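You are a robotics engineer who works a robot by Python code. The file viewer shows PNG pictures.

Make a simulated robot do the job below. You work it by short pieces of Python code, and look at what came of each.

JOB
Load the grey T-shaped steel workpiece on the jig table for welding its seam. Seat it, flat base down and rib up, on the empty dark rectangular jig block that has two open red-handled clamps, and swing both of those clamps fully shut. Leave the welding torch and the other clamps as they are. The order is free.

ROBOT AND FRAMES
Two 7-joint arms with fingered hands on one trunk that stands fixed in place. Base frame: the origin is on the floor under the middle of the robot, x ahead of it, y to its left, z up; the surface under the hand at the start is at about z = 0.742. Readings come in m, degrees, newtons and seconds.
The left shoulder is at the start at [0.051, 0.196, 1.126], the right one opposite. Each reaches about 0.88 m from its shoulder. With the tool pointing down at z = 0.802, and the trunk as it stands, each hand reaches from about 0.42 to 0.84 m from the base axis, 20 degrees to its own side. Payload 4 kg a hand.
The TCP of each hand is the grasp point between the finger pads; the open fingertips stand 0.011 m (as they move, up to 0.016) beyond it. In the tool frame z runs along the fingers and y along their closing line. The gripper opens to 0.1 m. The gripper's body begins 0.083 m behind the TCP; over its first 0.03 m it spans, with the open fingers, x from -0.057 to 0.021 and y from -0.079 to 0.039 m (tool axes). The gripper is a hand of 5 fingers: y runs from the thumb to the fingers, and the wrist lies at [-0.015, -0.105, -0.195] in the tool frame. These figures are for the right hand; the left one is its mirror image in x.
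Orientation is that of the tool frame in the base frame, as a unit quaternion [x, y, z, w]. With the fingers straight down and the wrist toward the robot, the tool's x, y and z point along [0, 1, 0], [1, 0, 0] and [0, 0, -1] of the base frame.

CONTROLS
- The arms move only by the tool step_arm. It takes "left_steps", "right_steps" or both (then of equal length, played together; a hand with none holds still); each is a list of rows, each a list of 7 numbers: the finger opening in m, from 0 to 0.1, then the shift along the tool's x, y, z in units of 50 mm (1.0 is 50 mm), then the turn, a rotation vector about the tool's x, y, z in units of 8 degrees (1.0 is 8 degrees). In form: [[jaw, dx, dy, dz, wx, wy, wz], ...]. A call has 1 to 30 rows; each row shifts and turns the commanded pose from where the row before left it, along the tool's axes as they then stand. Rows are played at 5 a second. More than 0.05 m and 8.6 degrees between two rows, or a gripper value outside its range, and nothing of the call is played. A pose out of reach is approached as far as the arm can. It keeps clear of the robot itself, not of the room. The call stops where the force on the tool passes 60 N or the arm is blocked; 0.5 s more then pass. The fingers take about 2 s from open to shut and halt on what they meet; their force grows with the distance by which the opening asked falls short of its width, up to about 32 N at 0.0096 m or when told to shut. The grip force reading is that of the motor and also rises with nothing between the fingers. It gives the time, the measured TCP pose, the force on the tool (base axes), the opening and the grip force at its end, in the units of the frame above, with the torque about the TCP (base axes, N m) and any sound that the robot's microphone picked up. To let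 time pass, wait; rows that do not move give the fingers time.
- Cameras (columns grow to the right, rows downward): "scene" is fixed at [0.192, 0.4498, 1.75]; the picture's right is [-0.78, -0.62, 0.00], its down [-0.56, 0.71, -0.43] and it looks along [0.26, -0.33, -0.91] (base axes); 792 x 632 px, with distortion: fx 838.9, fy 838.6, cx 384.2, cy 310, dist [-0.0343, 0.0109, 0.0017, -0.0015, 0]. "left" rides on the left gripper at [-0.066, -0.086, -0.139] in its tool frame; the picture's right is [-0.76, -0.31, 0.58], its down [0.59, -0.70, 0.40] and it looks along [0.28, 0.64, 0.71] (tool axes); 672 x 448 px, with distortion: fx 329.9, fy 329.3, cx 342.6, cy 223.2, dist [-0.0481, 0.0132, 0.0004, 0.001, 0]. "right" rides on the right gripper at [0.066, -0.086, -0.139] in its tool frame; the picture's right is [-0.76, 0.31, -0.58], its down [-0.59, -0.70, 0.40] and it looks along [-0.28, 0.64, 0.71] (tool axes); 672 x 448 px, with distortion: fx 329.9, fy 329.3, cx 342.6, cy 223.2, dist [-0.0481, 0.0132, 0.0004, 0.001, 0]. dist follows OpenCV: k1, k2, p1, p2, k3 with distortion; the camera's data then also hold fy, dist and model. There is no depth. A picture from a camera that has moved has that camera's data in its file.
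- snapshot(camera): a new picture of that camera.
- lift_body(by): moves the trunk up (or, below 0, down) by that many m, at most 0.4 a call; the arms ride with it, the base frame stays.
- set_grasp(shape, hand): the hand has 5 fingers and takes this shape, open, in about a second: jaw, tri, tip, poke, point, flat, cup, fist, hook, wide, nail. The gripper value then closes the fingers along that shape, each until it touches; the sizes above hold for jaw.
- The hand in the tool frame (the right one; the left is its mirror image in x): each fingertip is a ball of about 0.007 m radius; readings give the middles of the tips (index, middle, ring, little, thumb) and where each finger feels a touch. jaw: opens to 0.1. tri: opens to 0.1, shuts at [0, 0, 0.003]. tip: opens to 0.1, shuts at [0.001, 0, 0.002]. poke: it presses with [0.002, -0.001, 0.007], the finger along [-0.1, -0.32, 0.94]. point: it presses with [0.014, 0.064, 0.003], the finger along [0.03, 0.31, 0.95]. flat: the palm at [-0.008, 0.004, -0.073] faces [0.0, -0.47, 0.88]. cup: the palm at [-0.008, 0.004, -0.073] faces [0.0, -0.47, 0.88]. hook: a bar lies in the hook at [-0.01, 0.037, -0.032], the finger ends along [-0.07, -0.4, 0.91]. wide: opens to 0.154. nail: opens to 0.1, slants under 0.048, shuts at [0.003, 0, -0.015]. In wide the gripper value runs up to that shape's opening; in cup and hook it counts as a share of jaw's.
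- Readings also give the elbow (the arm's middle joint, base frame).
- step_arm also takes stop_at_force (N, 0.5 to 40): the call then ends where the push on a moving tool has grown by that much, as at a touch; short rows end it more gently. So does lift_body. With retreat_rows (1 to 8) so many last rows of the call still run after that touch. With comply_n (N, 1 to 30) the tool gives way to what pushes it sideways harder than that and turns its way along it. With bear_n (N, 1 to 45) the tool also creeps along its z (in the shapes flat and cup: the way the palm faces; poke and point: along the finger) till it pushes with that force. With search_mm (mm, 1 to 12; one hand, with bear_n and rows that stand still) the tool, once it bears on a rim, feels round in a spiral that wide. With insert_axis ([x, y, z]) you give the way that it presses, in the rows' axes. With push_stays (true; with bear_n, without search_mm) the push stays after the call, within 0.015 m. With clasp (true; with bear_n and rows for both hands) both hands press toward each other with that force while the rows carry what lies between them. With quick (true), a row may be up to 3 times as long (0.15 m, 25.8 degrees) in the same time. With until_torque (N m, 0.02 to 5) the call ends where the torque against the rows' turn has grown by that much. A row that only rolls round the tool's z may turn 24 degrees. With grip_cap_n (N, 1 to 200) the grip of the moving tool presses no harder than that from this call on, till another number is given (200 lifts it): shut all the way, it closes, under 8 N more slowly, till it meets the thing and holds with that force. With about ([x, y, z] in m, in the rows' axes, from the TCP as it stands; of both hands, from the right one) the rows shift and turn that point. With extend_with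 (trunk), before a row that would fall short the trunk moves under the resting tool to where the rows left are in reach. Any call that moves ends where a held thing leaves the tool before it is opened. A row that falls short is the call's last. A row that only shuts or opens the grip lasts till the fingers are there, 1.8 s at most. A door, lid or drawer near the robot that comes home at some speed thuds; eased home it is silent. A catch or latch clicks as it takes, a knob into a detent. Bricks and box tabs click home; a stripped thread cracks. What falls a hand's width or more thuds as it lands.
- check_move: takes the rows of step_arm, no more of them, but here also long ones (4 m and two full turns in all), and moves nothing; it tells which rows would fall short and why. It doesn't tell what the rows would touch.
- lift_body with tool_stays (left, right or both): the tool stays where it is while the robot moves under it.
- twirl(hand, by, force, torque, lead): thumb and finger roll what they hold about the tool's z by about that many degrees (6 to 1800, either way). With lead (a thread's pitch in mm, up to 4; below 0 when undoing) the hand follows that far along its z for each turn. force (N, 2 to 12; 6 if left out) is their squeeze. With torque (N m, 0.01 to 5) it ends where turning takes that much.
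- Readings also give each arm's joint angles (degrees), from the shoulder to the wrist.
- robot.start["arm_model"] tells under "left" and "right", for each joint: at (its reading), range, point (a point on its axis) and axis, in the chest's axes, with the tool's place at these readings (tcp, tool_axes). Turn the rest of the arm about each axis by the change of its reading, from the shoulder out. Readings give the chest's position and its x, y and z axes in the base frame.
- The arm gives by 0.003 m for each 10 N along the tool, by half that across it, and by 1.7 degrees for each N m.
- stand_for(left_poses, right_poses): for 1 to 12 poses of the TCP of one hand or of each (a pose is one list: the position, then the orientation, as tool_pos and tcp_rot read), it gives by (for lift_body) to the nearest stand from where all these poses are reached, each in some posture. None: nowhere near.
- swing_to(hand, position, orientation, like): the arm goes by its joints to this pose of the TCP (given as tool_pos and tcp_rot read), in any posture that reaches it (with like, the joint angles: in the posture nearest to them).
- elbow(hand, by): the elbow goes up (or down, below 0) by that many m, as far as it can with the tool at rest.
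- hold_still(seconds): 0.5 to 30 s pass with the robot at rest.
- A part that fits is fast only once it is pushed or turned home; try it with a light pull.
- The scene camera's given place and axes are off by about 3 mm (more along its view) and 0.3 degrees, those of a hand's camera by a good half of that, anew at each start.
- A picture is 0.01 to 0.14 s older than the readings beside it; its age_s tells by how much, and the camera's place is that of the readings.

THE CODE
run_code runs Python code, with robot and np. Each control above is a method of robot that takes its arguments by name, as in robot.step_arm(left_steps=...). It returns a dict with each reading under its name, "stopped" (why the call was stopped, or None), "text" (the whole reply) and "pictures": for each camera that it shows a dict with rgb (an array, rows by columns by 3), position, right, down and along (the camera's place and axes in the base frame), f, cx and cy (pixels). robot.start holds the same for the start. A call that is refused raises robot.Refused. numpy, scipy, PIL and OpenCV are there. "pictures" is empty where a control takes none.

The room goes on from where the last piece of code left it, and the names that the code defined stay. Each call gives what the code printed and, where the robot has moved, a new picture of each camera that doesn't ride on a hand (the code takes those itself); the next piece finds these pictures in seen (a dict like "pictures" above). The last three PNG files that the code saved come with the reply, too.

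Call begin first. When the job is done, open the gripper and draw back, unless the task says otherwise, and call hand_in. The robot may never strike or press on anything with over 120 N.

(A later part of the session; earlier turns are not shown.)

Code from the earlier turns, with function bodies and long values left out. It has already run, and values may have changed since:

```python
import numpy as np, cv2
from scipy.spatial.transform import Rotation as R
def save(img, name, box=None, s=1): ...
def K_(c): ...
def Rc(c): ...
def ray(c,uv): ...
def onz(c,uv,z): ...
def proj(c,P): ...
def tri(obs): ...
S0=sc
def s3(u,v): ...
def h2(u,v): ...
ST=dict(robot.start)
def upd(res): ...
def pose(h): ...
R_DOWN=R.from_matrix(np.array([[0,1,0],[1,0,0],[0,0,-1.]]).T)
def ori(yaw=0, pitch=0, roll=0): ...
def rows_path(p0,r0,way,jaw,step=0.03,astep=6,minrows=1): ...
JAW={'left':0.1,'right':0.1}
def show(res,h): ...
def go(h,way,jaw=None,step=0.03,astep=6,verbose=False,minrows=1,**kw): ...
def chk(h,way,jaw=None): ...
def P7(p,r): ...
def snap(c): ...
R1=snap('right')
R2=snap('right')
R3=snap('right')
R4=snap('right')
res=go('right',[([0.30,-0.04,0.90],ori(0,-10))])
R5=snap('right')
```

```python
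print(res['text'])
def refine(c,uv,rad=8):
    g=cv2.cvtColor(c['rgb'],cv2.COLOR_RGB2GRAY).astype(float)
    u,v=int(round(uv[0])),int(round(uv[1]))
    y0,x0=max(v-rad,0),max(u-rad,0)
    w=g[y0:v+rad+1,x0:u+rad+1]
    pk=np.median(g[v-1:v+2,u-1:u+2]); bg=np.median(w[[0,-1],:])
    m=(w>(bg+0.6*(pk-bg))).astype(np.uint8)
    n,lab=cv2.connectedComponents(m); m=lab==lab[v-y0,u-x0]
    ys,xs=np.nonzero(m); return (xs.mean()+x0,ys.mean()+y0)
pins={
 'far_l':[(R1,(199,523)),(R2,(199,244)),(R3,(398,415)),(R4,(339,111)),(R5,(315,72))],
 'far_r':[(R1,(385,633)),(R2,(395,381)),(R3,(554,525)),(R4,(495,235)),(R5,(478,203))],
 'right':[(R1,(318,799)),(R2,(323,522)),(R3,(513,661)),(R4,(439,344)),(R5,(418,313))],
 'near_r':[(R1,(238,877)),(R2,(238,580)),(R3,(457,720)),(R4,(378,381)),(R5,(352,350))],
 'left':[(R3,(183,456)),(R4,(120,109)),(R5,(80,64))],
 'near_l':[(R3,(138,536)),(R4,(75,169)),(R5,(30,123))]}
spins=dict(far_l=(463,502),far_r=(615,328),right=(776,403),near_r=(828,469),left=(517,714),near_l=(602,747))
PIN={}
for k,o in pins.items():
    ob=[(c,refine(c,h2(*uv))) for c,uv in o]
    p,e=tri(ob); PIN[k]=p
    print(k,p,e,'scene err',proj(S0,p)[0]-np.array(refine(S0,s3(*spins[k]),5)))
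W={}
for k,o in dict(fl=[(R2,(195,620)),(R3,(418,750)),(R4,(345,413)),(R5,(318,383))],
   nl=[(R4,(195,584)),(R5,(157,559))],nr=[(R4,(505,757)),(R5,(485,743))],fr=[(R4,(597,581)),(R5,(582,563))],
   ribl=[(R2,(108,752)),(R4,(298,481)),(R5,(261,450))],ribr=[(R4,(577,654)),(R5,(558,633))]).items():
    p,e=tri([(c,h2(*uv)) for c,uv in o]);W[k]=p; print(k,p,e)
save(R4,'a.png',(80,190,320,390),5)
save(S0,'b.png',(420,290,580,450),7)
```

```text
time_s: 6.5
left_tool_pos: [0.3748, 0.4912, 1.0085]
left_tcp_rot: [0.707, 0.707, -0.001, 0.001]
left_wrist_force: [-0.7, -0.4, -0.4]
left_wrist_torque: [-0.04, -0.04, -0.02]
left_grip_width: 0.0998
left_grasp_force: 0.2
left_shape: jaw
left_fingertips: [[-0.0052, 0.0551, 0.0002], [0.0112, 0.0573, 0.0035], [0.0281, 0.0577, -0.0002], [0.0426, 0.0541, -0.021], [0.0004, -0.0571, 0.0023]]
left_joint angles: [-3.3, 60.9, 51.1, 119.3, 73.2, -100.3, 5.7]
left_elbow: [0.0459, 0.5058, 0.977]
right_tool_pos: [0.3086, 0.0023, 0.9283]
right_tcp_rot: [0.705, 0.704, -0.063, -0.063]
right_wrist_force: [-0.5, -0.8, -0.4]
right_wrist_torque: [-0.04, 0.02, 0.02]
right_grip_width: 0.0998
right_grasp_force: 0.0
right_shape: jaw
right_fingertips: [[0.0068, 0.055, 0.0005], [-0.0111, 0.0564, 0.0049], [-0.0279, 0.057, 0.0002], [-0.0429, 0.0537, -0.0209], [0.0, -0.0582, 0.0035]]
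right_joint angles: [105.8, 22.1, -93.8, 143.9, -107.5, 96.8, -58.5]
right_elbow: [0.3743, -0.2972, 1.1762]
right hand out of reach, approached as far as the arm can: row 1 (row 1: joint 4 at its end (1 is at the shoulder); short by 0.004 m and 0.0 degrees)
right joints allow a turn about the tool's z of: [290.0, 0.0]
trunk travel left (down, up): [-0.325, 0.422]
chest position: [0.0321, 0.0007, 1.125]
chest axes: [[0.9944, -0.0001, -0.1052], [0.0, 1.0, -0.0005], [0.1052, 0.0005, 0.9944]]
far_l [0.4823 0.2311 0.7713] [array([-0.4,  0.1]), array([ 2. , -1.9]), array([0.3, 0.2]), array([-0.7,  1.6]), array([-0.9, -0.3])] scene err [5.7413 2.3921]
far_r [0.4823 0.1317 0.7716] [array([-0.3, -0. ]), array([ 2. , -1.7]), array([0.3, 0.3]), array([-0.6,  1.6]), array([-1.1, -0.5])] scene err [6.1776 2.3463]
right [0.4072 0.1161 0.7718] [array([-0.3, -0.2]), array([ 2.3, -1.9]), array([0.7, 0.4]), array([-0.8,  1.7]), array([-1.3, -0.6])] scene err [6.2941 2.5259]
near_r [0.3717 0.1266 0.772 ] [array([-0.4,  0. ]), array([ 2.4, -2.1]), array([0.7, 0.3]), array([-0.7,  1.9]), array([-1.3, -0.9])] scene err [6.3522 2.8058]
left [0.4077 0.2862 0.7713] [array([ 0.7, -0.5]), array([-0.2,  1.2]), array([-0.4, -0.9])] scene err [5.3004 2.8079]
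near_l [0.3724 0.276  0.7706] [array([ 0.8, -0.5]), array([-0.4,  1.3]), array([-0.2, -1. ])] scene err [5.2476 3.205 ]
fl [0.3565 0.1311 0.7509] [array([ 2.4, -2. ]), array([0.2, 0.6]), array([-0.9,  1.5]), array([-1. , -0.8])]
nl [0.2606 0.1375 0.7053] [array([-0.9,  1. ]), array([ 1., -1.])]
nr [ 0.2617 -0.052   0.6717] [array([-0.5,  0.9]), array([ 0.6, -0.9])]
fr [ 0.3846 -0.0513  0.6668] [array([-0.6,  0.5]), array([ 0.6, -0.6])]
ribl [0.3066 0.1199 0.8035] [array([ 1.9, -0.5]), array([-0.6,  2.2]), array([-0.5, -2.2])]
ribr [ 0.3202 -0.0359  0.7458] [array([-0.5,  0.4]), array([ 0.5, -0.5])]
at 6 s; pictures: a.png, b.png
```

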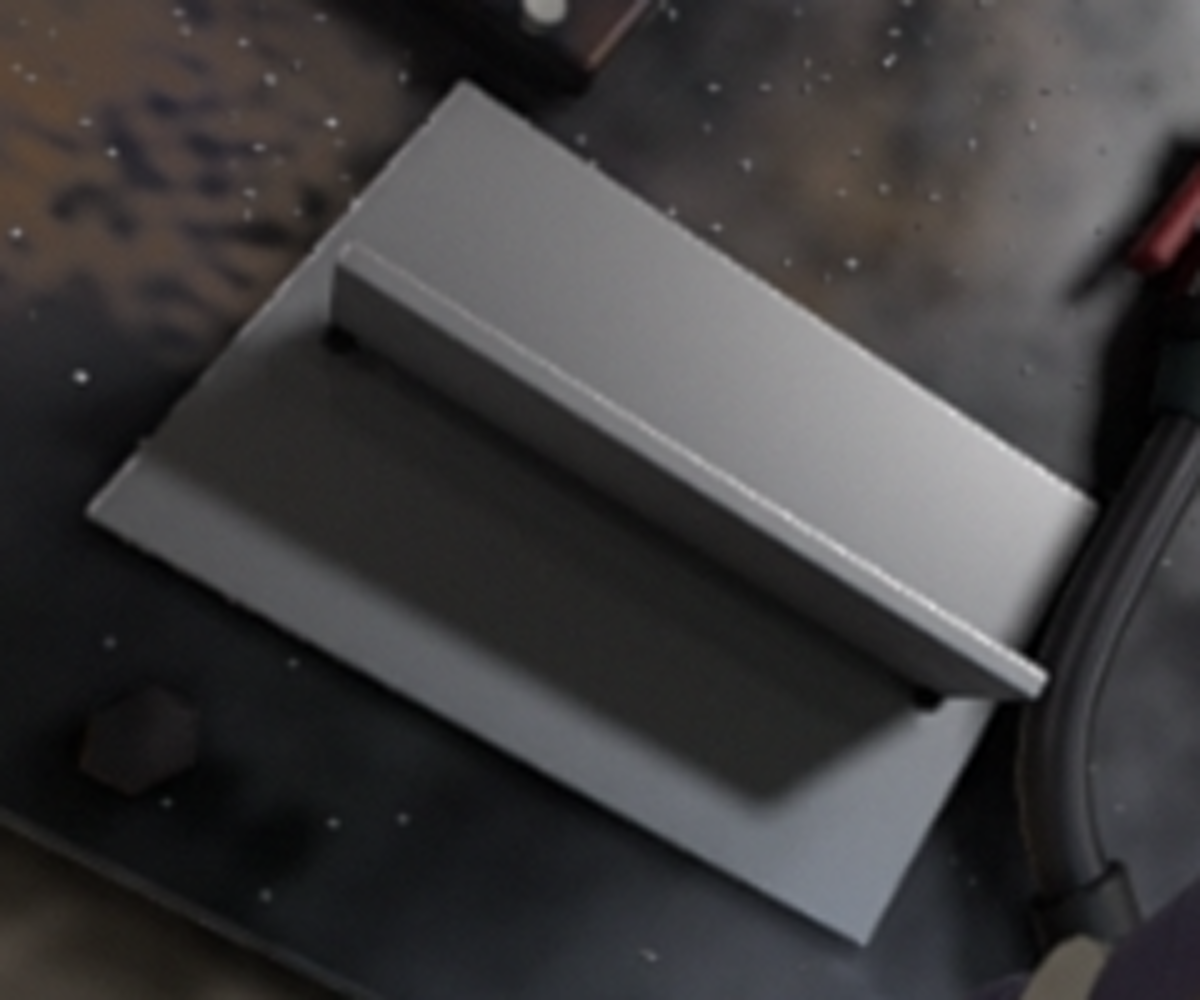

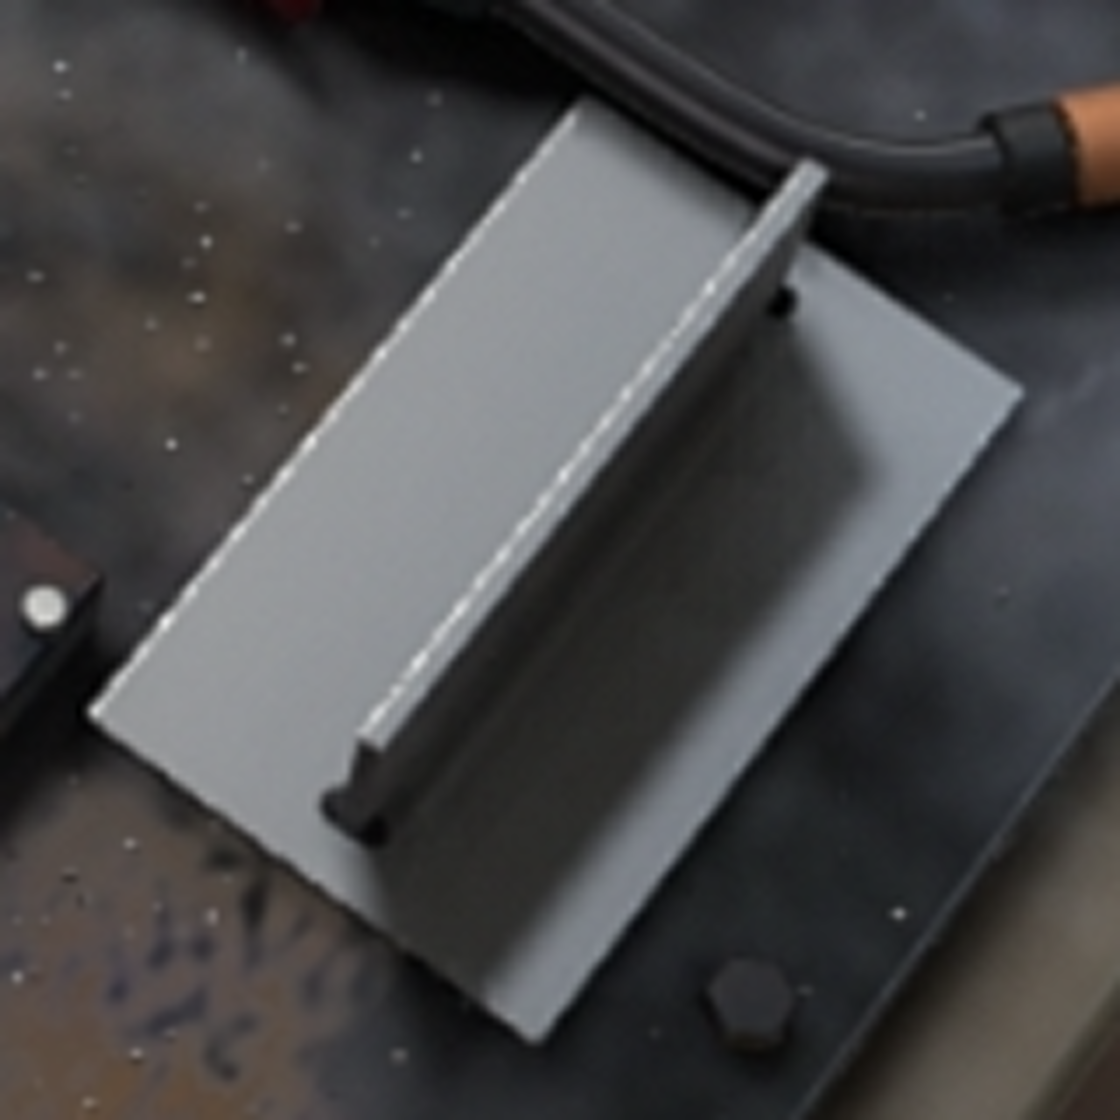

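```python
def snap(c,wait=True):
    if wait: upd(robot.hold_still(seconds=0.6))
    return robot.snapshot(camera=c)['pictures'][c]
_show=show
def show(res,h):
    _show(res,h)
    for ln in res['text'].split('\n'):
        if any(w in ln for w in ('reach','short','sound','touch','heard','click','thud','stop')): print('   !',ln)
R6=snap('right'); print(ST['right_tool_pos'],ST['right_tcp_rot'])
res=go('right',[([0.33,0.09,0.92],ori(0,-10))])
R7=snap('right'); print(ST['right_tool_pos'],ST['right_tcp_rot']);save(R7,'r7.png',s=2)
res=go('right',[([0.34,0.03,0.88],ori(0,-10))])
R8=snap('right'); print(ST['right_tool_pos'],ST['right_tcp_rot']);save(R8,'r8.png',s=2)
save(R6,'r6.png',s=2)
```

```text
[0.3087, 0.002, 0.9285] [0.705, 0.704, -0.063, -0.063]
stopped: None | pos [0.3288, 0.0909, 0.9199] rot [0.705, 0.703, -0.063, -0.063] F [-0.2, 0.2, 0.1] T [-0.01, 0.02, 0.01] w 0.0998 gf 0.1
[0.3287, 0.091, 0.9199] [0.705, 0.704, -0.062, -0.063]
stopped: None | pos [0.3408, 0.0305, 0.8823] rot [0.705, 0.704, -0.062, -0.059] F [-0.2, 1.0, -0.5] T [0.03, -0.01, -0.03] w 0.0998 gf 0.1
[0.3409, 0.0289, 0.8821] [0.705, 0.704, -0.064, -0.059]
at 10 s; pictures: scene, r7.png, r8.png, r6.png
```

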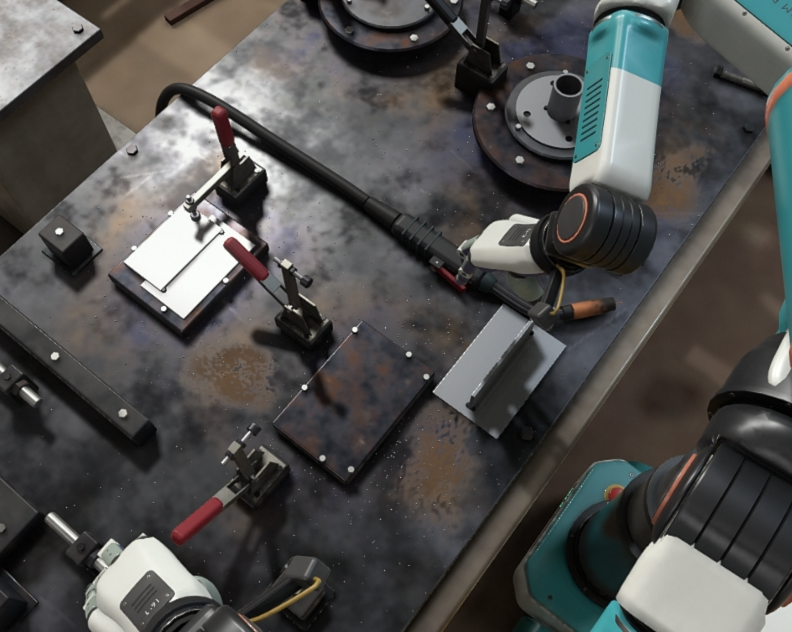

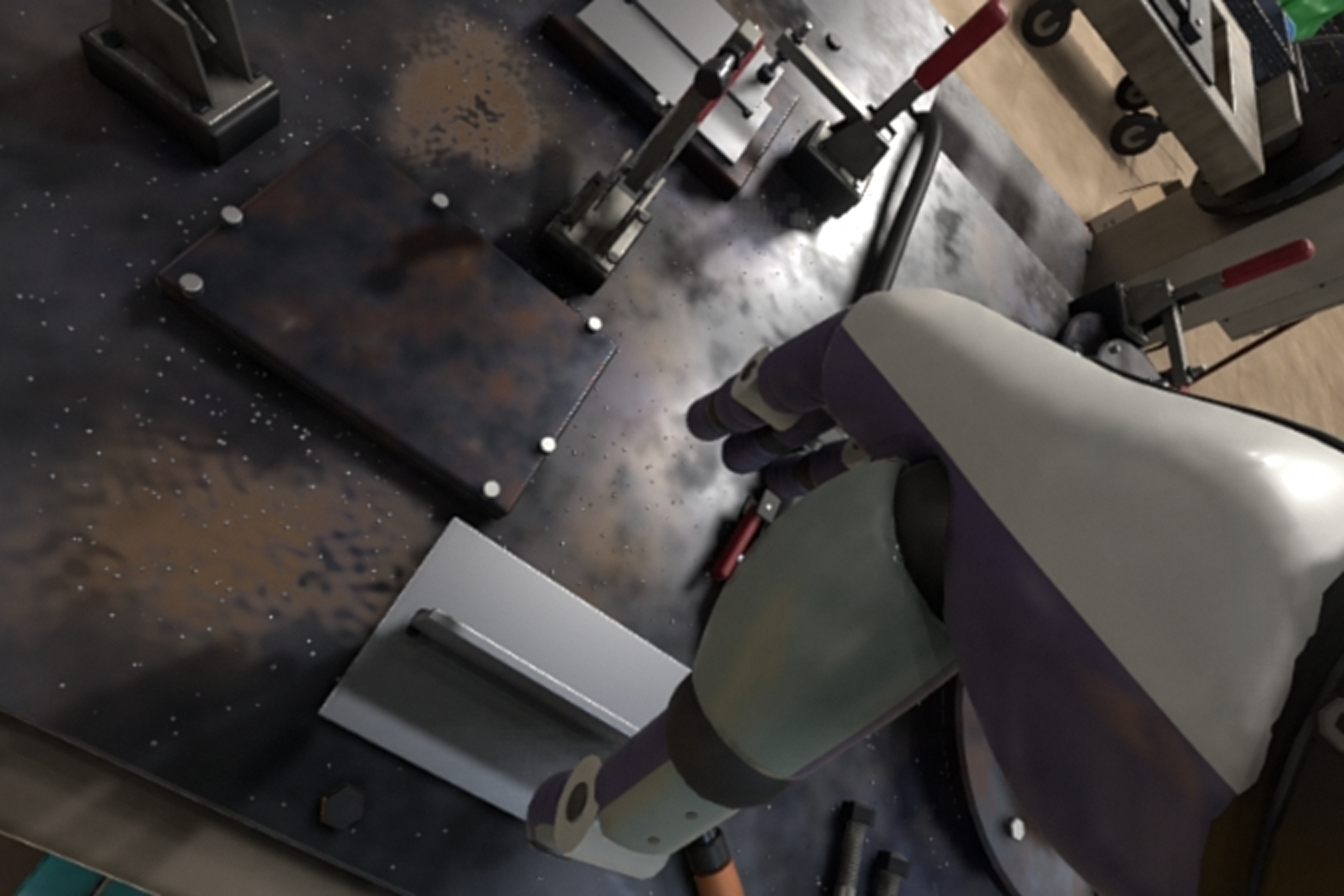

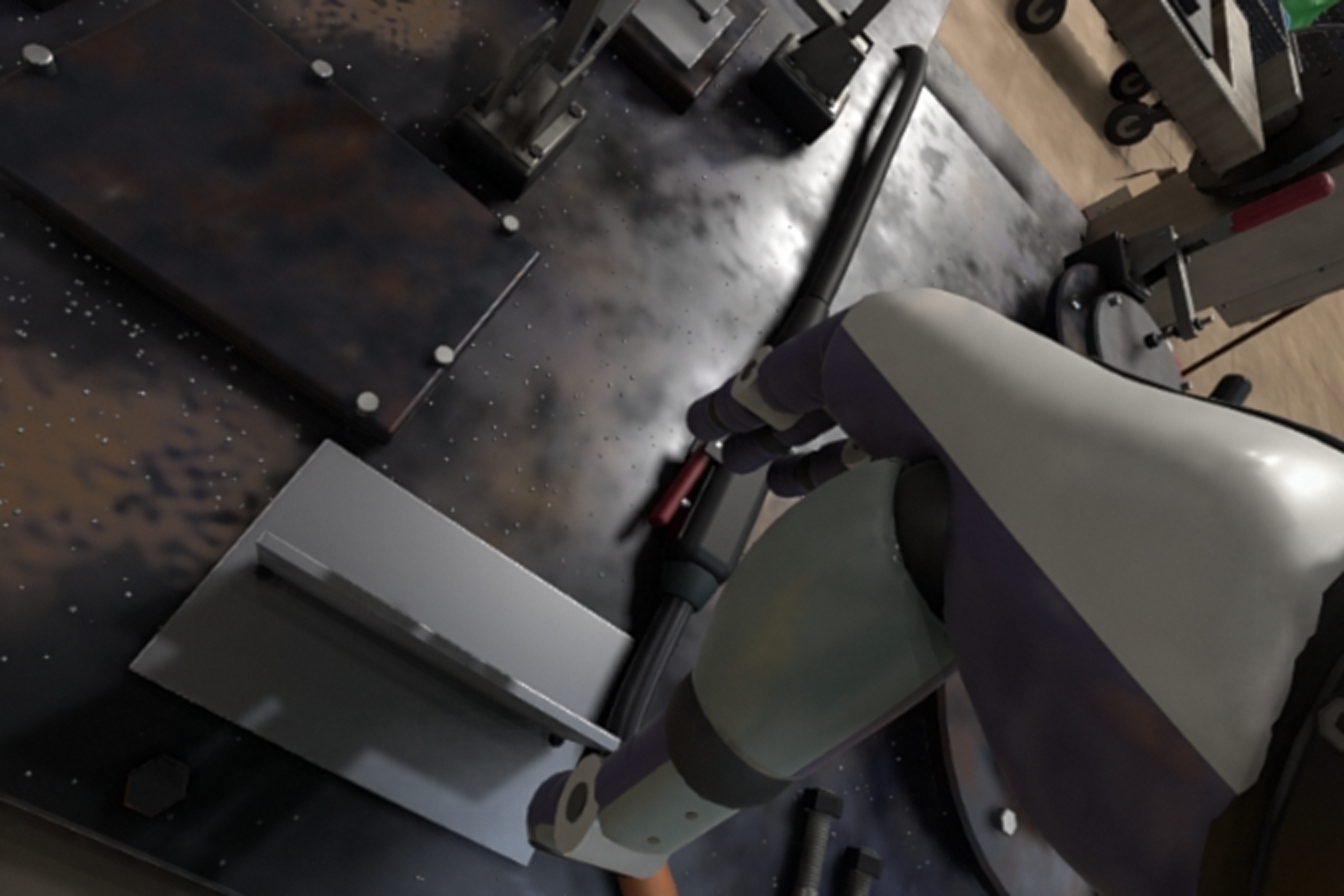

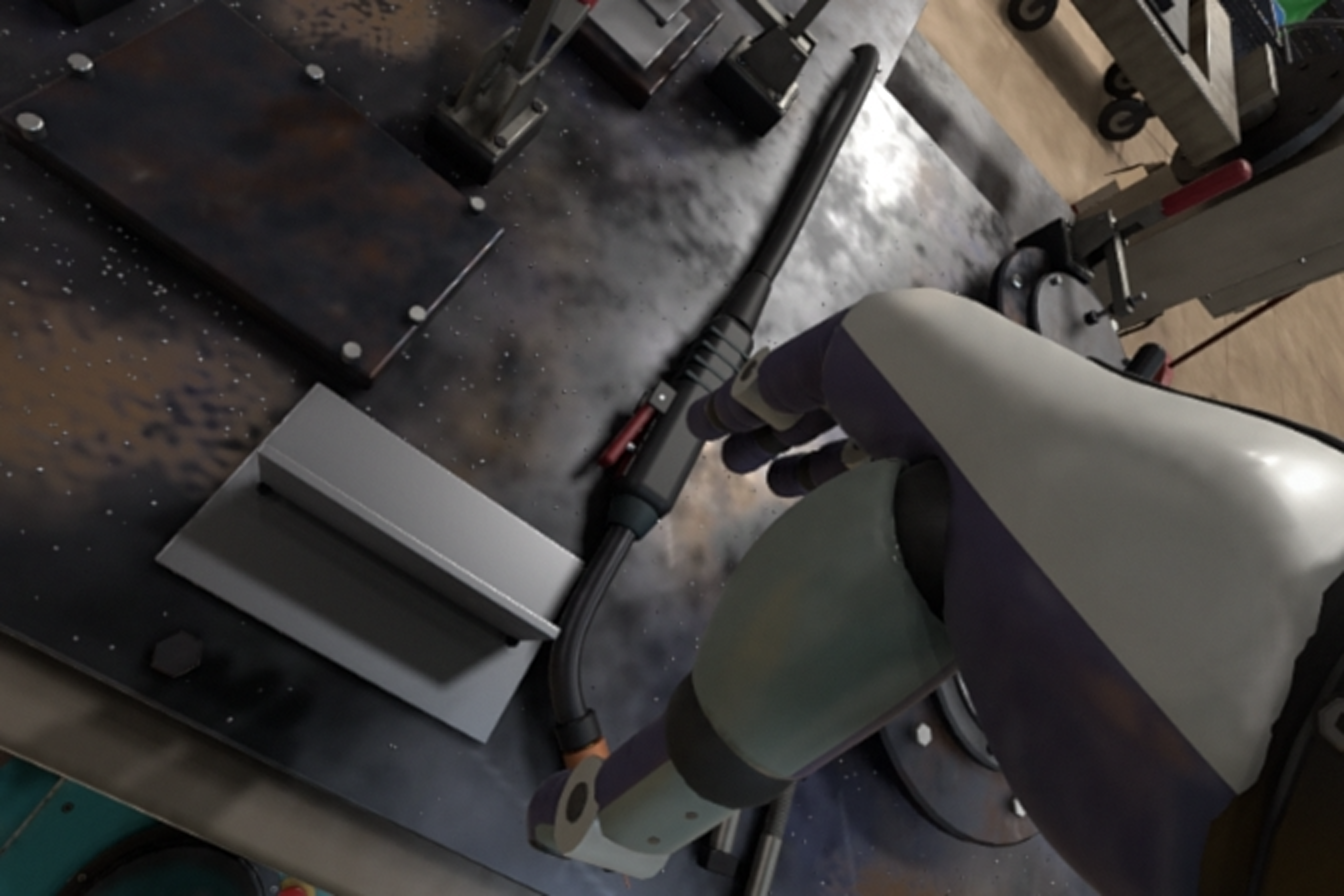

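```python
from scipy.optimize import least_squares
pins={
 'far_l':[(R1,(199,523)),(R3,(398,415)),(R6,(314,72)),(R7,(440,200)),(R8,(321,68))],
 'far_r':[(R1,(385,633)),(R3,(554,525)),(R6,(477,203)),(R7,(594,324)),(R8,(510,222))],
 'right':[(R1,(318,799)),(R3,(513,661)),(R6,(417,313)),(R7,(547,444)),(R8,(443,354))],
 'near_r':[(R1,(238,877)),(R3,(457,720)),(R6,(351,350)),(R7,(491,488)),(R8,(367,401))],
 'left':[(R3,(183,456)),(R6,(79,63)),(R7,(231,214)),(R8,(37,55))],
 'near_l':[(R3,(138,536)),(R6,(29,122)),(R7,(191,283))]}
for k,o in pins.items():
    ob=[(c,refine(c,h2(*uv))) for c,uv in o]
    p,e=tri(ob); PIN[k]=p
    print(k,p,e)
def adj(c,x):
    c=dict(c); M=R.from_rotvec(x[:3]).as_matrix()
    for k in('right','down','along'): c[k]=M@np.array(c[k])
    c['position']=np.array(c['position'])+x[3:]; return c
sp={k:refine(S0,s3(*v),5) for k,v in spins.items()}
f=lambda x: np.concatenate([np.concatenate([(proj(adj(S0,x),PIN[k])[0]-sp[k])/0.4 for k in sp]),x[:3]/0.005,x[3:]/0.004])
XS=least_squares(f,np.zeros(6)).x; print(XS,f(XS)); S0c=adj(S0,XS)
def s7(u,v): return (420+(u+.5)/7-.5,290+(v+.5)/7-.5)
obs=dict(fl=[(R6,(317,383)),(R7,(455,516)),(R8,(328,438)),(R3,(418,750))],
   nl=[(R6,(156,559)),(R7,(319,712)),(R8,(130,668))],nr=[(R6,(484,743)),(R8,(526,866))],fr=[(R6,(583,563)),(R8,(633,638))],
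   ribl=[(R6,(261,450)),(R7,(430,613)),(R8,(261,537))],ribr=[(R6,(558,633)),(R8,(617,745))])
so=dict(fl=(86,713),nl=(536,1047),nr=(1026,393),fr=(585,98),ribl=(371,741),ribr=(818,165))
for k,o in obs.items():
    p,e=tri([(c,h2(*uv)) for c,uv in o]+[(S0c,s7(*so[k]))]);W[k]=p; print(k,p,e)
for k in('fl','nl','nr','fr'):
    print(k,[onz(c,h2(*uv),0.748)[:2] for c,uv in obs[k]],onz(S0c,s7(*so[k]),0.748)[:2])
print('jig corner',tri([(R1,h2(413,650)),(R3,h2(577,544)),(R6,h2(503,230)),(R7,h2(617,349)),(R8,h2(539,253))]))
```

```text
far_l [0.4832 0.2314 0.7698] [array([-0. , -0.2]), array([0.1, 0. ]), array([-1.1,  0. ]), array([0.3, 0.1]), array([ 0.7, -0. ])]
far_r [0.4835 0.1315 0.7697] [array([ 0.1, -0.5]), array([0.1, 0.2]), array([-1.1,  0.1]), array([0.5, 0.1]), array([ 0.4, -0. ])]
right [0.4079 0.1158 0.7693] [array([ 0. , -0.8]), array([0.3, 0.4]), array([-1.2,  0.1]), array([0.4, 0.1]), array([ 0.5, -0. ])]
near_r [0.3721 0.1263 0.7694] [array([ 0.1, -0.6]), array([0.2, 0.2]), array([-1.2,  0.2]), array([0.4, 0. ]), array([ 0.5, -0.1])]
left [0.4076 0.2869 0.7696] [array([-0.2, -0. ]), array([-0.9,  0.1]), array([0.3, 0.1]), array([ 0.9, -0.3])]
near_l [0.3724 0.2767 0.7685] [array([ 0.1, -0.2]), array([-0.8,  0.2]), array([ 0.6, -0.1])]
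[-0.001   0.0032 -0.0049 -0.0047  0.0024  0.0058] [ 0.0432 -0.6178  0.1513 -0.5639  0.1244 -0.3602  0.304   0.0471  0.1599
  0.4968 -0.6818  0.9752 -0.1999  0.6437 -0.972  -1.1721  0.6054  1.4447]
fl [0.3578 0.1309 0.7466] [array([-0.2, -0.2]), array([0.3, 0.3]), array([ 0.4, -0.1]), array([-0.2, -0.4]), array([0.2, 0.2])]
nl [0.2578 0.1307 0.7436] [array([-1. ,  0.3]), array([0.3, 0.1]), array([ 1.2, -1. ]), array([0.2, 0.1])]
nr [ 0.2579 -0.0314  0.7409] [array([-0.7,  0.3]), array([ 0.4, -0.9]), array([ 0.3, -0.3])]
fr [ 0.3588 -0.0296  0.7424] [array([-0.8,  0.1]), array([0.4, 0.5]), array([-0.4, -0.5])]
ribl [0.3075 0.1206 0.7946] [array([-0.8, -0.5]), array([1.3, 0.2]), array([ 0.9, -0.1]), array([0.1, 0.8])]
ribr [ 0.3092 -0.0217  0.7909] [array([-1.1,  0.8]), array([ 0.8, -0.7]), array([-0.1, -0.4])]
fl [array([0.3573, 0.1304]), array([0.3575, 0.1315]), array([0.3572, 0.1309]), array([0.3574, 0.1309])] [0.3579 0.1313]
nl [array([0.2582, 0.1295]), array([0.2579, 0.1313]), array([0.2573, 0.1303])] [0.2578 0.1322]
nr [array([ 0.2583, -0.0298]), array([ 0.2577, -0.0283])] [ 0.2576 -0.0274]
fr [array([ 0.3576, -0.0288]), array([ 0.3575, -0.0266])] [ 0.3571 -0.0266]
jig corner (array([0.4845, 0.1131, 0.7631]), [array([0.6, 0.1]), array([0.1, 0.2]), array([-1.1,  0.4]), array([ 0.2, -1. ]), array([0.3, 0.4])])
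at 10 s; pictures: none, as the robot has not moved
```

```python
res=upd(robot.set_grasp(shape='tri',hand='right')); print(res['right_fingertips'])
chk('right',[([0.3078,0.053,0.84],ori()),([0.3078,0.053,0.775],ori()),([0.3078,0.053,0.83],ori()),([0.4278,0.203,0.83],ori()),([0.4278,0.203,0.79],ori())])
res=go('right',[([0.3078,0.053,0.84],ori())],jaw=0.05,step=0.015,astep=3)
res=upd(robot.hold_still(seconds=0.8)); print(res['text'])
R9=snap('right',False); save(R9,'r9.png',s=2)
```

```text
[[0.0081, 0.0551, 0.0005], [-0.0089, 0.0569, 0.0034], [-0.0238, -0.0159, -0.036], [-0.0346, -0.0135, -0.0412], [0.0, -0.0582, 0.0035]]
every row is in reach
right fingertips at the last pose, as now bent (base frame): [[0.482, 0.212, 0.79], [0.484, 0.195, 0.786], [0.411, 0.18, 0.826], [0.413, 0.169, 0.832], [0.369, 0.204, 0.787]]
stopped: None | pos [0.3069, 0.054, 0.8381] rot [0.707, 0.707, 0.002, -0.002] F [0.7, -1.7, -0.6] T [0.0, 0.0, 0.02] w 0.0558 gf 4.7
time_s: 13.5
left_tool_pos: [0.3748, 0.4909, 1.0086]
left_tcp_rot: [0.708, 0.706, 0.0, 0.001]
left_wrist_force: [-0.1, -0.1, -0.5]
left_mean force: [-0.18, -0.37, 0.25]
left_wrist_torque: [-0.02, -0.02, -0.04]
left_grip_width: 0.0998
left_grasp_force: 0.0
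left_shape: jaw
left_fingertips: [[-0.0052, 0.0551, 0.0002], [0.0112, 0.0573, 0.0035], [0.0281, 0.0577, -0.0002], [0.0426, 0.0541, -0.021], [0.0004, -0.0571, 0.0023]]
left_joint angles: [-3.3, 60.9, 51.1, 119.3, 73.2, -100.3, 5.7]
left_elbow: [0.0474, 0.5071, 0.9768]
right_tool_pos: [0.307, 0.0541, 0.8383]
right_tcp_rot: [0.708, 0.707, 0.001, -0.001]
right_wrist_force: [0.8, 0.3, 0.5]
right_mean force: [-0.27, -0.04, -0.04]
right_wrist_torque: [0.0, -0.03, 0.01]
right_grip_width: 0.0505
right_grasp_force: 0.0
right_shape: tri
right_fingertips: [[0.0078, 0.0321, 0.0039], [-0.0096, 0.031, 0.0042], [-0.0226, -0.0172, -0.0405], [-0.0325, -0.0157, -0.0494], [-0.0009, -0.0293, 0.0025]]
right_joint angles: [96.4, 5.7, -110.2, 138.3, -131.4, 102.7, -45.2]
right_elbow: [0.3957, -0.2023, 1.1178]
trunk travel left (down, up): [-0.325, 0.422]
chest position: [0.0321, 0.0004, 1.125]
chest axes: [[0.9945, 0.0, -0.1052], [0.0, 1.0, -0.0002], [0.1052, 0.0002, 0.9945]]
at 13 s; pictures: scene, r9.png
```

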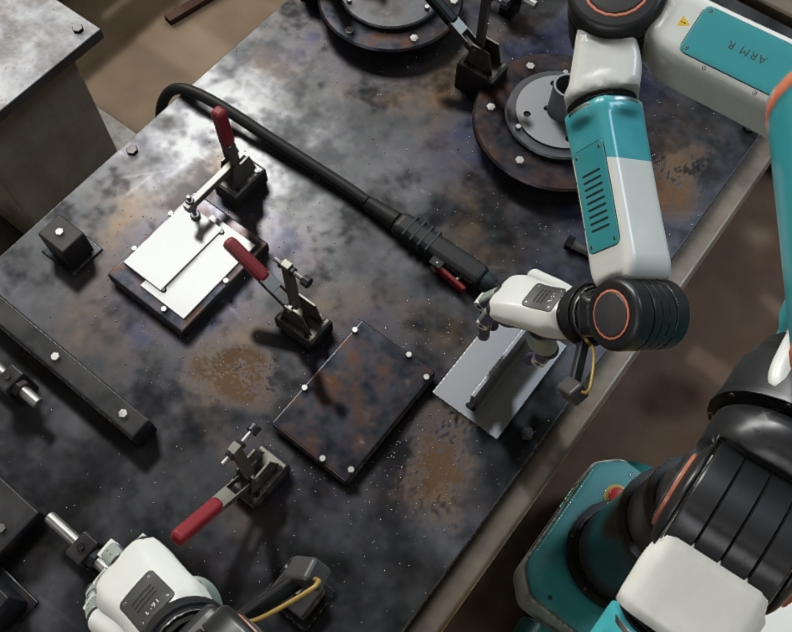

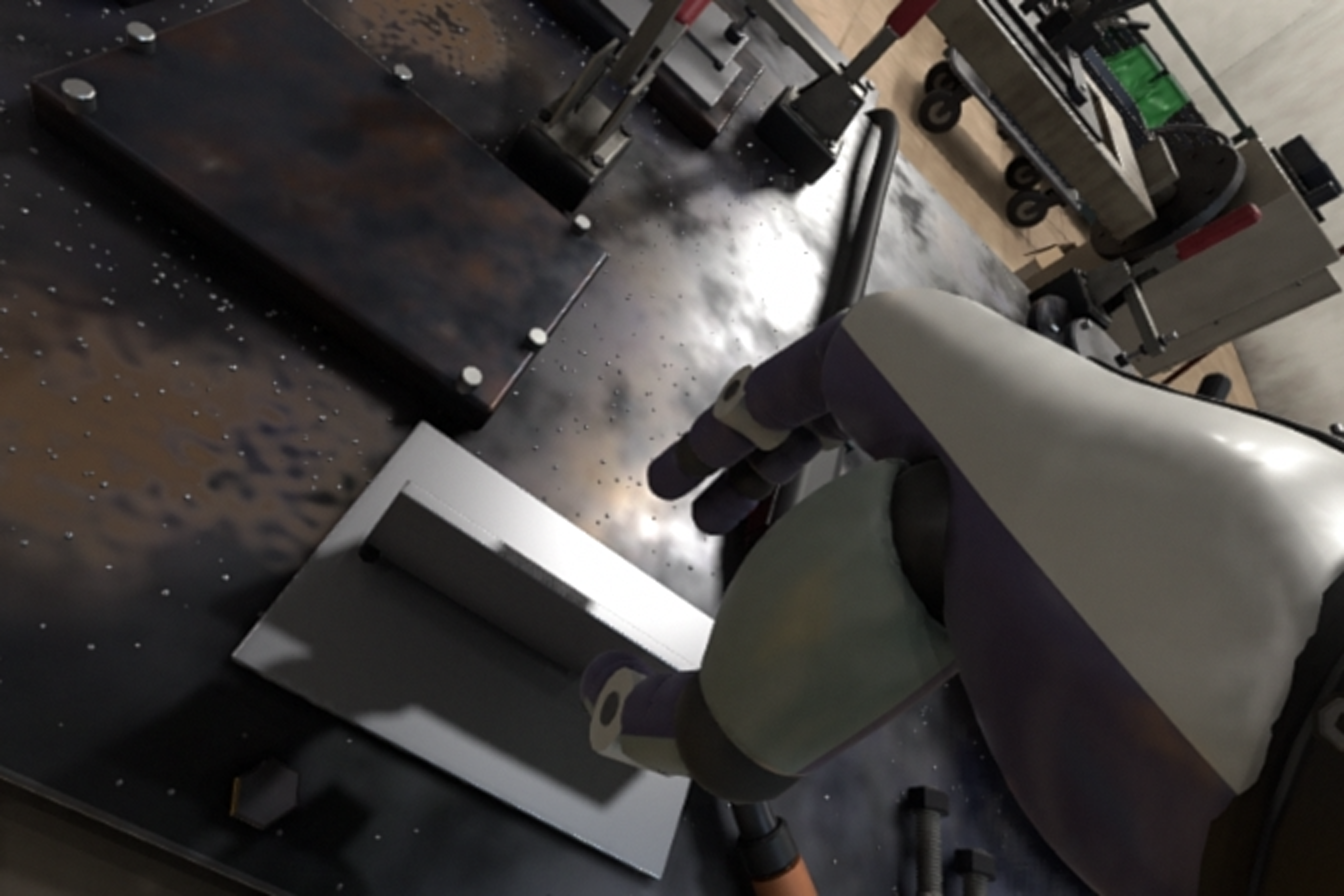

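```python
print(tri([(R9,h2(421,420)),(R7,h2(455,516))]),tri([(R9,h2(231,657)),(R7,h2(319,712))]),tri([(R9,h2(661,879)),(R8,h2(526,866)),(S0c,s7(*so['nr']))]),tri([(R9,h2(406,484)),(R7,h2(430,613)),(R8,h2(261,537))]))
res=go('right',[([0.3078,0.0515,0.775],ori())],jaw=0.04,step=0.008,stop_at_force=5)
res=upd(robot.hold_still(seconds=0.6)); show(res,'right'); print(res['right_fingertips'],res['right_mean force'])
R10=snap('right',False); save(R10,'r10.png',s=2)
```

```text
(array([0.3588, 0.1311, 0.7432]), [array([ 0., -0.]), array([-0.,  0.])]) (array([0.2577, 0.1307, 0.7409]), [array([ 0.1, -0. ]), array([-0.,  0.])]) (array([ 0.2575, -0.0282,  0.7479]), [array([-0.6, -1.1]), array([-0.3,  0.4]), array([ 0.4, -0.4])]) (array([0.3071, 0.1209, 0.7969]), [array([-1.5,  0. ]), array([1.2, 0.3]), array([-0.2, -0.4])])
stopped: None | pos [0.3089, 0.0517, 0.7759] rot [0.706, 0.708, 0.0, 0.002] F [0.0, -0.1, 0.2] T [0.02, 0.03, -0.02] w 0.0397 gf 0.1
stopped: None | pos [0.3085, 0.0518, 0.7759] rot [0.706, 0.708, 0.0, 0.002] F [-0.1, -0.1, -0.2] T [-0.03, 0.03, 0.0] w 0.0397 gf 0.0
[[0.0079, 0.0278, 0.0039], [-0.0088, 0.0275, 0.0029], [-0.0231, -0.0167, -0.0406], [-0.0325, -0.0157, -0.0494], [-0.0006, -0.0288, 0.003]] [0.09, -0.16, 0.12]
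at 17 s; pictures: scene, r10.png
```

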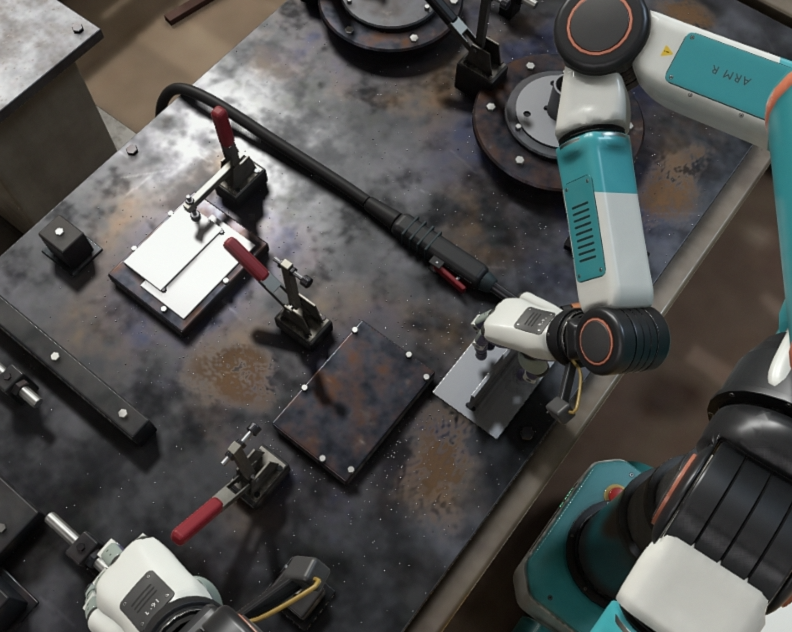

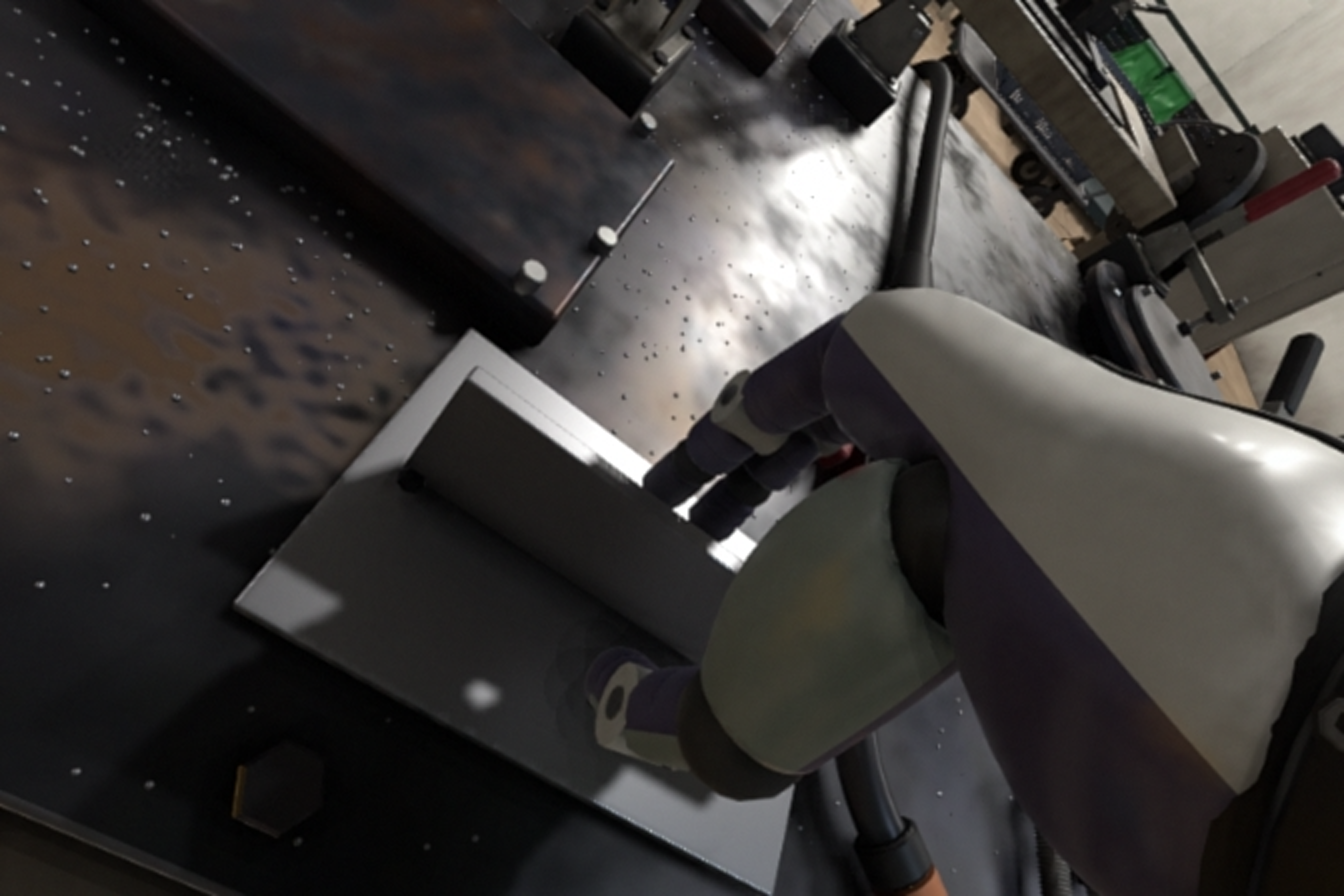

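```python
def grip(h,w,n=2,**kw):
    JAW[h]=w
    res=upd(robot.step_arm(**{h+'_steps':[[w,0,0,0,0,0,0]]*n},**kw)); show(res,h); print(res[h+'_fingertips']); return res
res=grip('right',0.015)
res=grip('right',0.0,4); print(res['text'])
R11=snap('right'); save(R11,'r11.png',s=2)
```

```text
stopped: stopped in row 2 (right hand): the held thing left the tool; the commanded pose is now the measured one | pos [0.3086, 0.0518, 0.776] rot [0.706, 0.708, 0.0, 0.002] F [-0.4, -0.4, -0.4] T [-0.03, 0.03, 0.01] w 0.0142 gf 0.0
   ! stopped in row 2 (right hand): the held thing left the tool; the commanded pose is now the measured one
[[0.0087, 0.0149, 0.0039], [-0.0094, 0.0141, 0.0026], [-0.023, -0.0169, -0.041], [-0.0333, -0.0147, -0.0492], [-0.0004, -0.0156, 0.0029]]
stopped: None | pos [0.3089, 0.0515, 0.7755] rot [0.707, 0.707, 0.001, 0.003] F [0.7, -1.1, -0.5] T [-0.01, -0.05, -0.03] w 0.0002 gf 32.0
   ! right_touch: [[0.009, 0.0029, 0.0017], [-0.0095, 0.0027, 0.0038], -, -, [0.0, -0.0021, 0.0037]]
[[0.0111, 0.0072, 0.0021], [-0.0087, 0.0081, 0.0041], [-0.023, -0.0203, -0.0498], [-0.0318, -0.0182, -0.0604], [0.0003, -0.0059, 0.0033]]
time_s: 20.9
left_tool_pos: [0.375, 0.4909, 1.0086]
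left_tcp_rot: [0.707, 0.707, 0.0, 0.001]
left_wrist_force: [1.1, 0.0, 0.2]
left_mean force: [-0.06, -0.11, -0.22]
left_wrist_torque: [0.03, -0.03, 0.01]
left_grip_width: 0.0998
left_grasp_force: 0.1
left_shape: jaw
left_fingertips: [[-0.0052, 0.0551, 0.0002], [0.0112, 0.0573, 0.0035], [0.0281, 0.0577, -0.0002], [0.0426, 0.0541, -0.021], [0.0004, -0.0571, 0.0023]]
left_joint angles: [-3.3, 60.9, 51.1, 119.3, 73.2, -100.3, 5.7]
left_elbow: [0.0474, 0.5071, 0.9768]
right_tool_pos: [0.3089, 0.0515, 0.7755]
right_tcp_rot: [0.707, 0.707, 0.001, 0.003]
right_wrist_force: [0.7, -1.1, -0.5]
right_mean force: [0.67, -0.54, 0.0]
right_wrist_torque: [-0.01, -0.05, -0.03]
right_grip_width: 0.0002
right_grasp_force: 32.0
right_shape: tri
right_fingertips: [[0.0111, 0.0072, 0.0021], [-0.0087, 0.0081, 0.0041], [-0.023, -0.0203, -0.0498], [-0.0318, -0.0182, -0.0604], [0.0003, -0.0059, 0.0033]]
right_touch: [[0.009, 0.0029, 0.0017], [-0.0095, 0.0027, 0.0038], -, -, [0.0, -0.0021, 0.0037]]
right_joint angles: [91.0, 4.1, -119.9, 133.6, -141.2, 99.6, -43.2]
right_elbow: [0.3922, -0.1953, 1.075]
right joints allow a turn about the tool's z of: [300.0, -120.0]
trunk travel left (down, up): [-0.323, 0.424]
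chest position: [0.0322, 0.0003, 1.125]
chest axes: [[0.9944, 0.0, -0.1054], [0.0, 1.0, -0.0001], [0.1054, 0.0001, 0.9944]]
at 21 s; pictures: scene, r11.png
```

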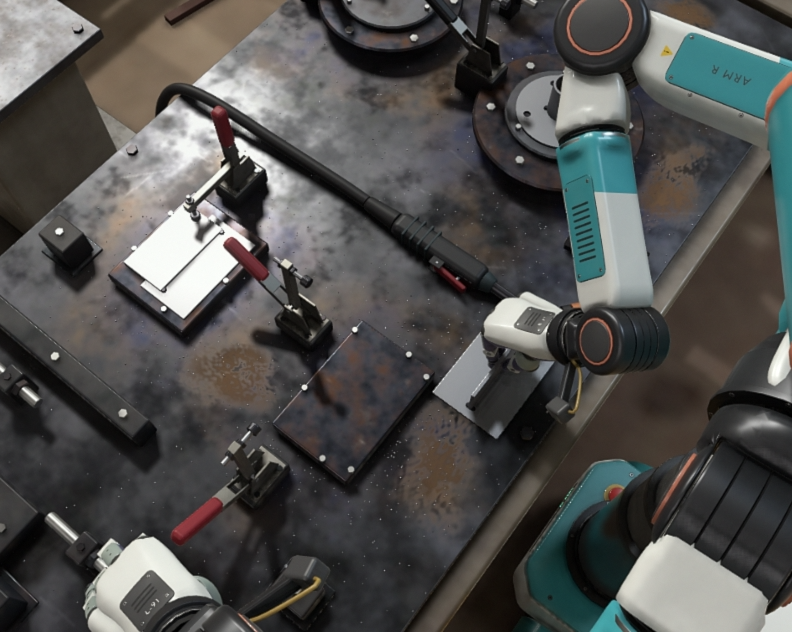

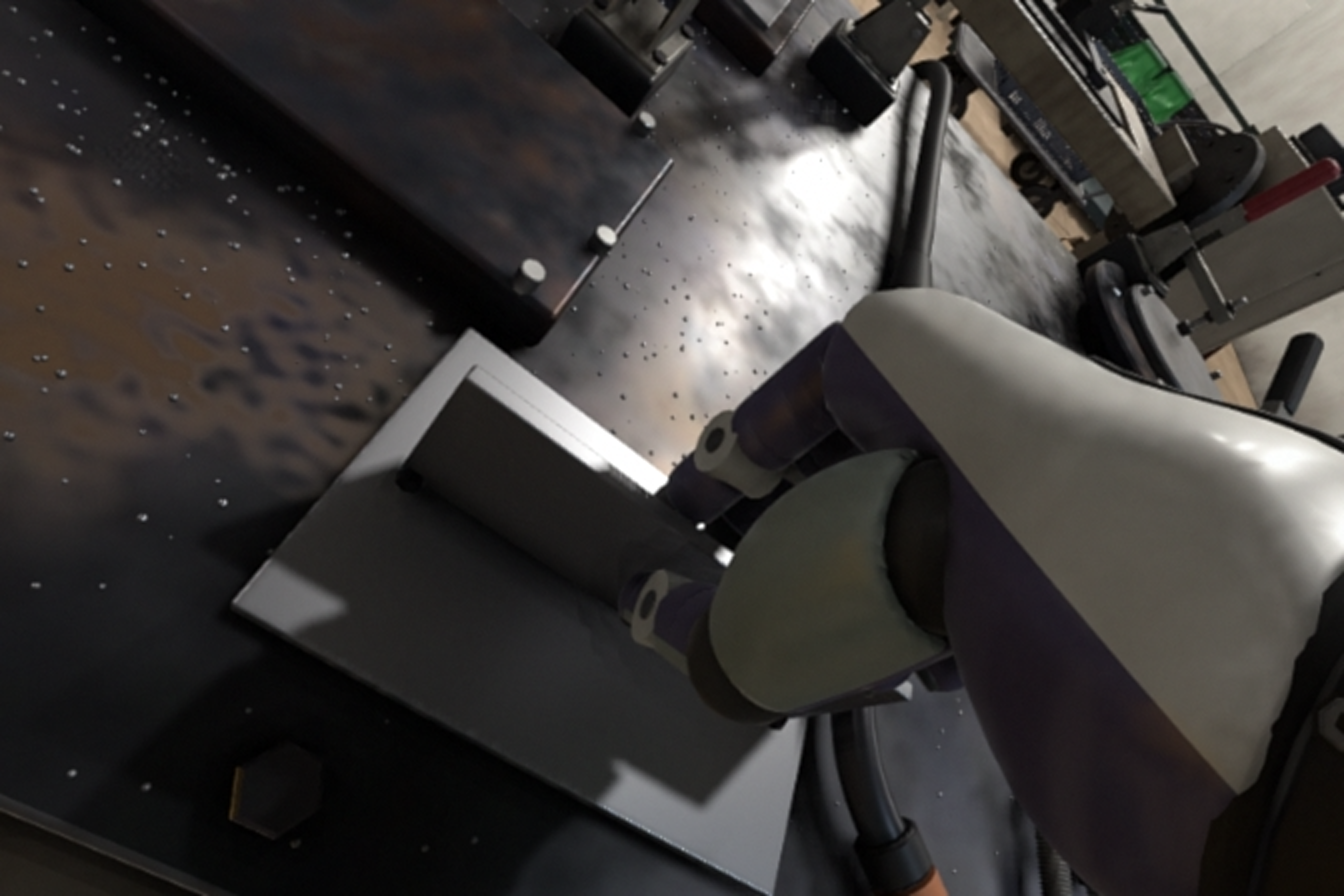

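```python
PG,RG=pose('right')
res=go('right',[(PG+[0,0,0.015],RG)],step=0.003)
res=upd(robot.hold_still(seconds=0.8)); show(res,'right'); print(res['right_fingertips'],res['right_mean force'])
R12=snap('right',False); save(R12,'r12.png',s=2)
```

```text
stopped: None | pos [0.3089, 0.0518, 0.7903] rot [0.706, 0.708, 0.0, 0.002] F [0.5, 0.1, -8.3] T [0.01, 0.03, 0.02] w 0.0002 gf 31.9
   ! right_touch: [[0.0095, 0.003, 0.0011], [-0.0091, 0.0037, 0.0038], -, -, [0.0002, -0.002, 0.0033]]
stopped: None | pos [0.309, 0.0518, 0.7903] rot [0.706, 0.708, 0.0, 0.002] F [0.3, -0.2, -8.1] T [0.02, -0.02, 0.02] w 0.0002 gf 32.0
   ! right_touch: [[0.0082, 0.0035, 0.0014], [-0.009, 0.0025, 0.0044], -, -, [-0.0002, -0.0033, 0.0028]]
[[0.0111, 0.0072, 0.0021], [-0.0087, 0.0081, 0.0041], [-0.0227, -0.0189, -0.0532], [-0.0312, -0.0166, -0.0631], [0.0003, -0.0059, 0.0033]] [-0.06, 0.27, -8.6]
at 24 s; pictures: scene, r12.png
```

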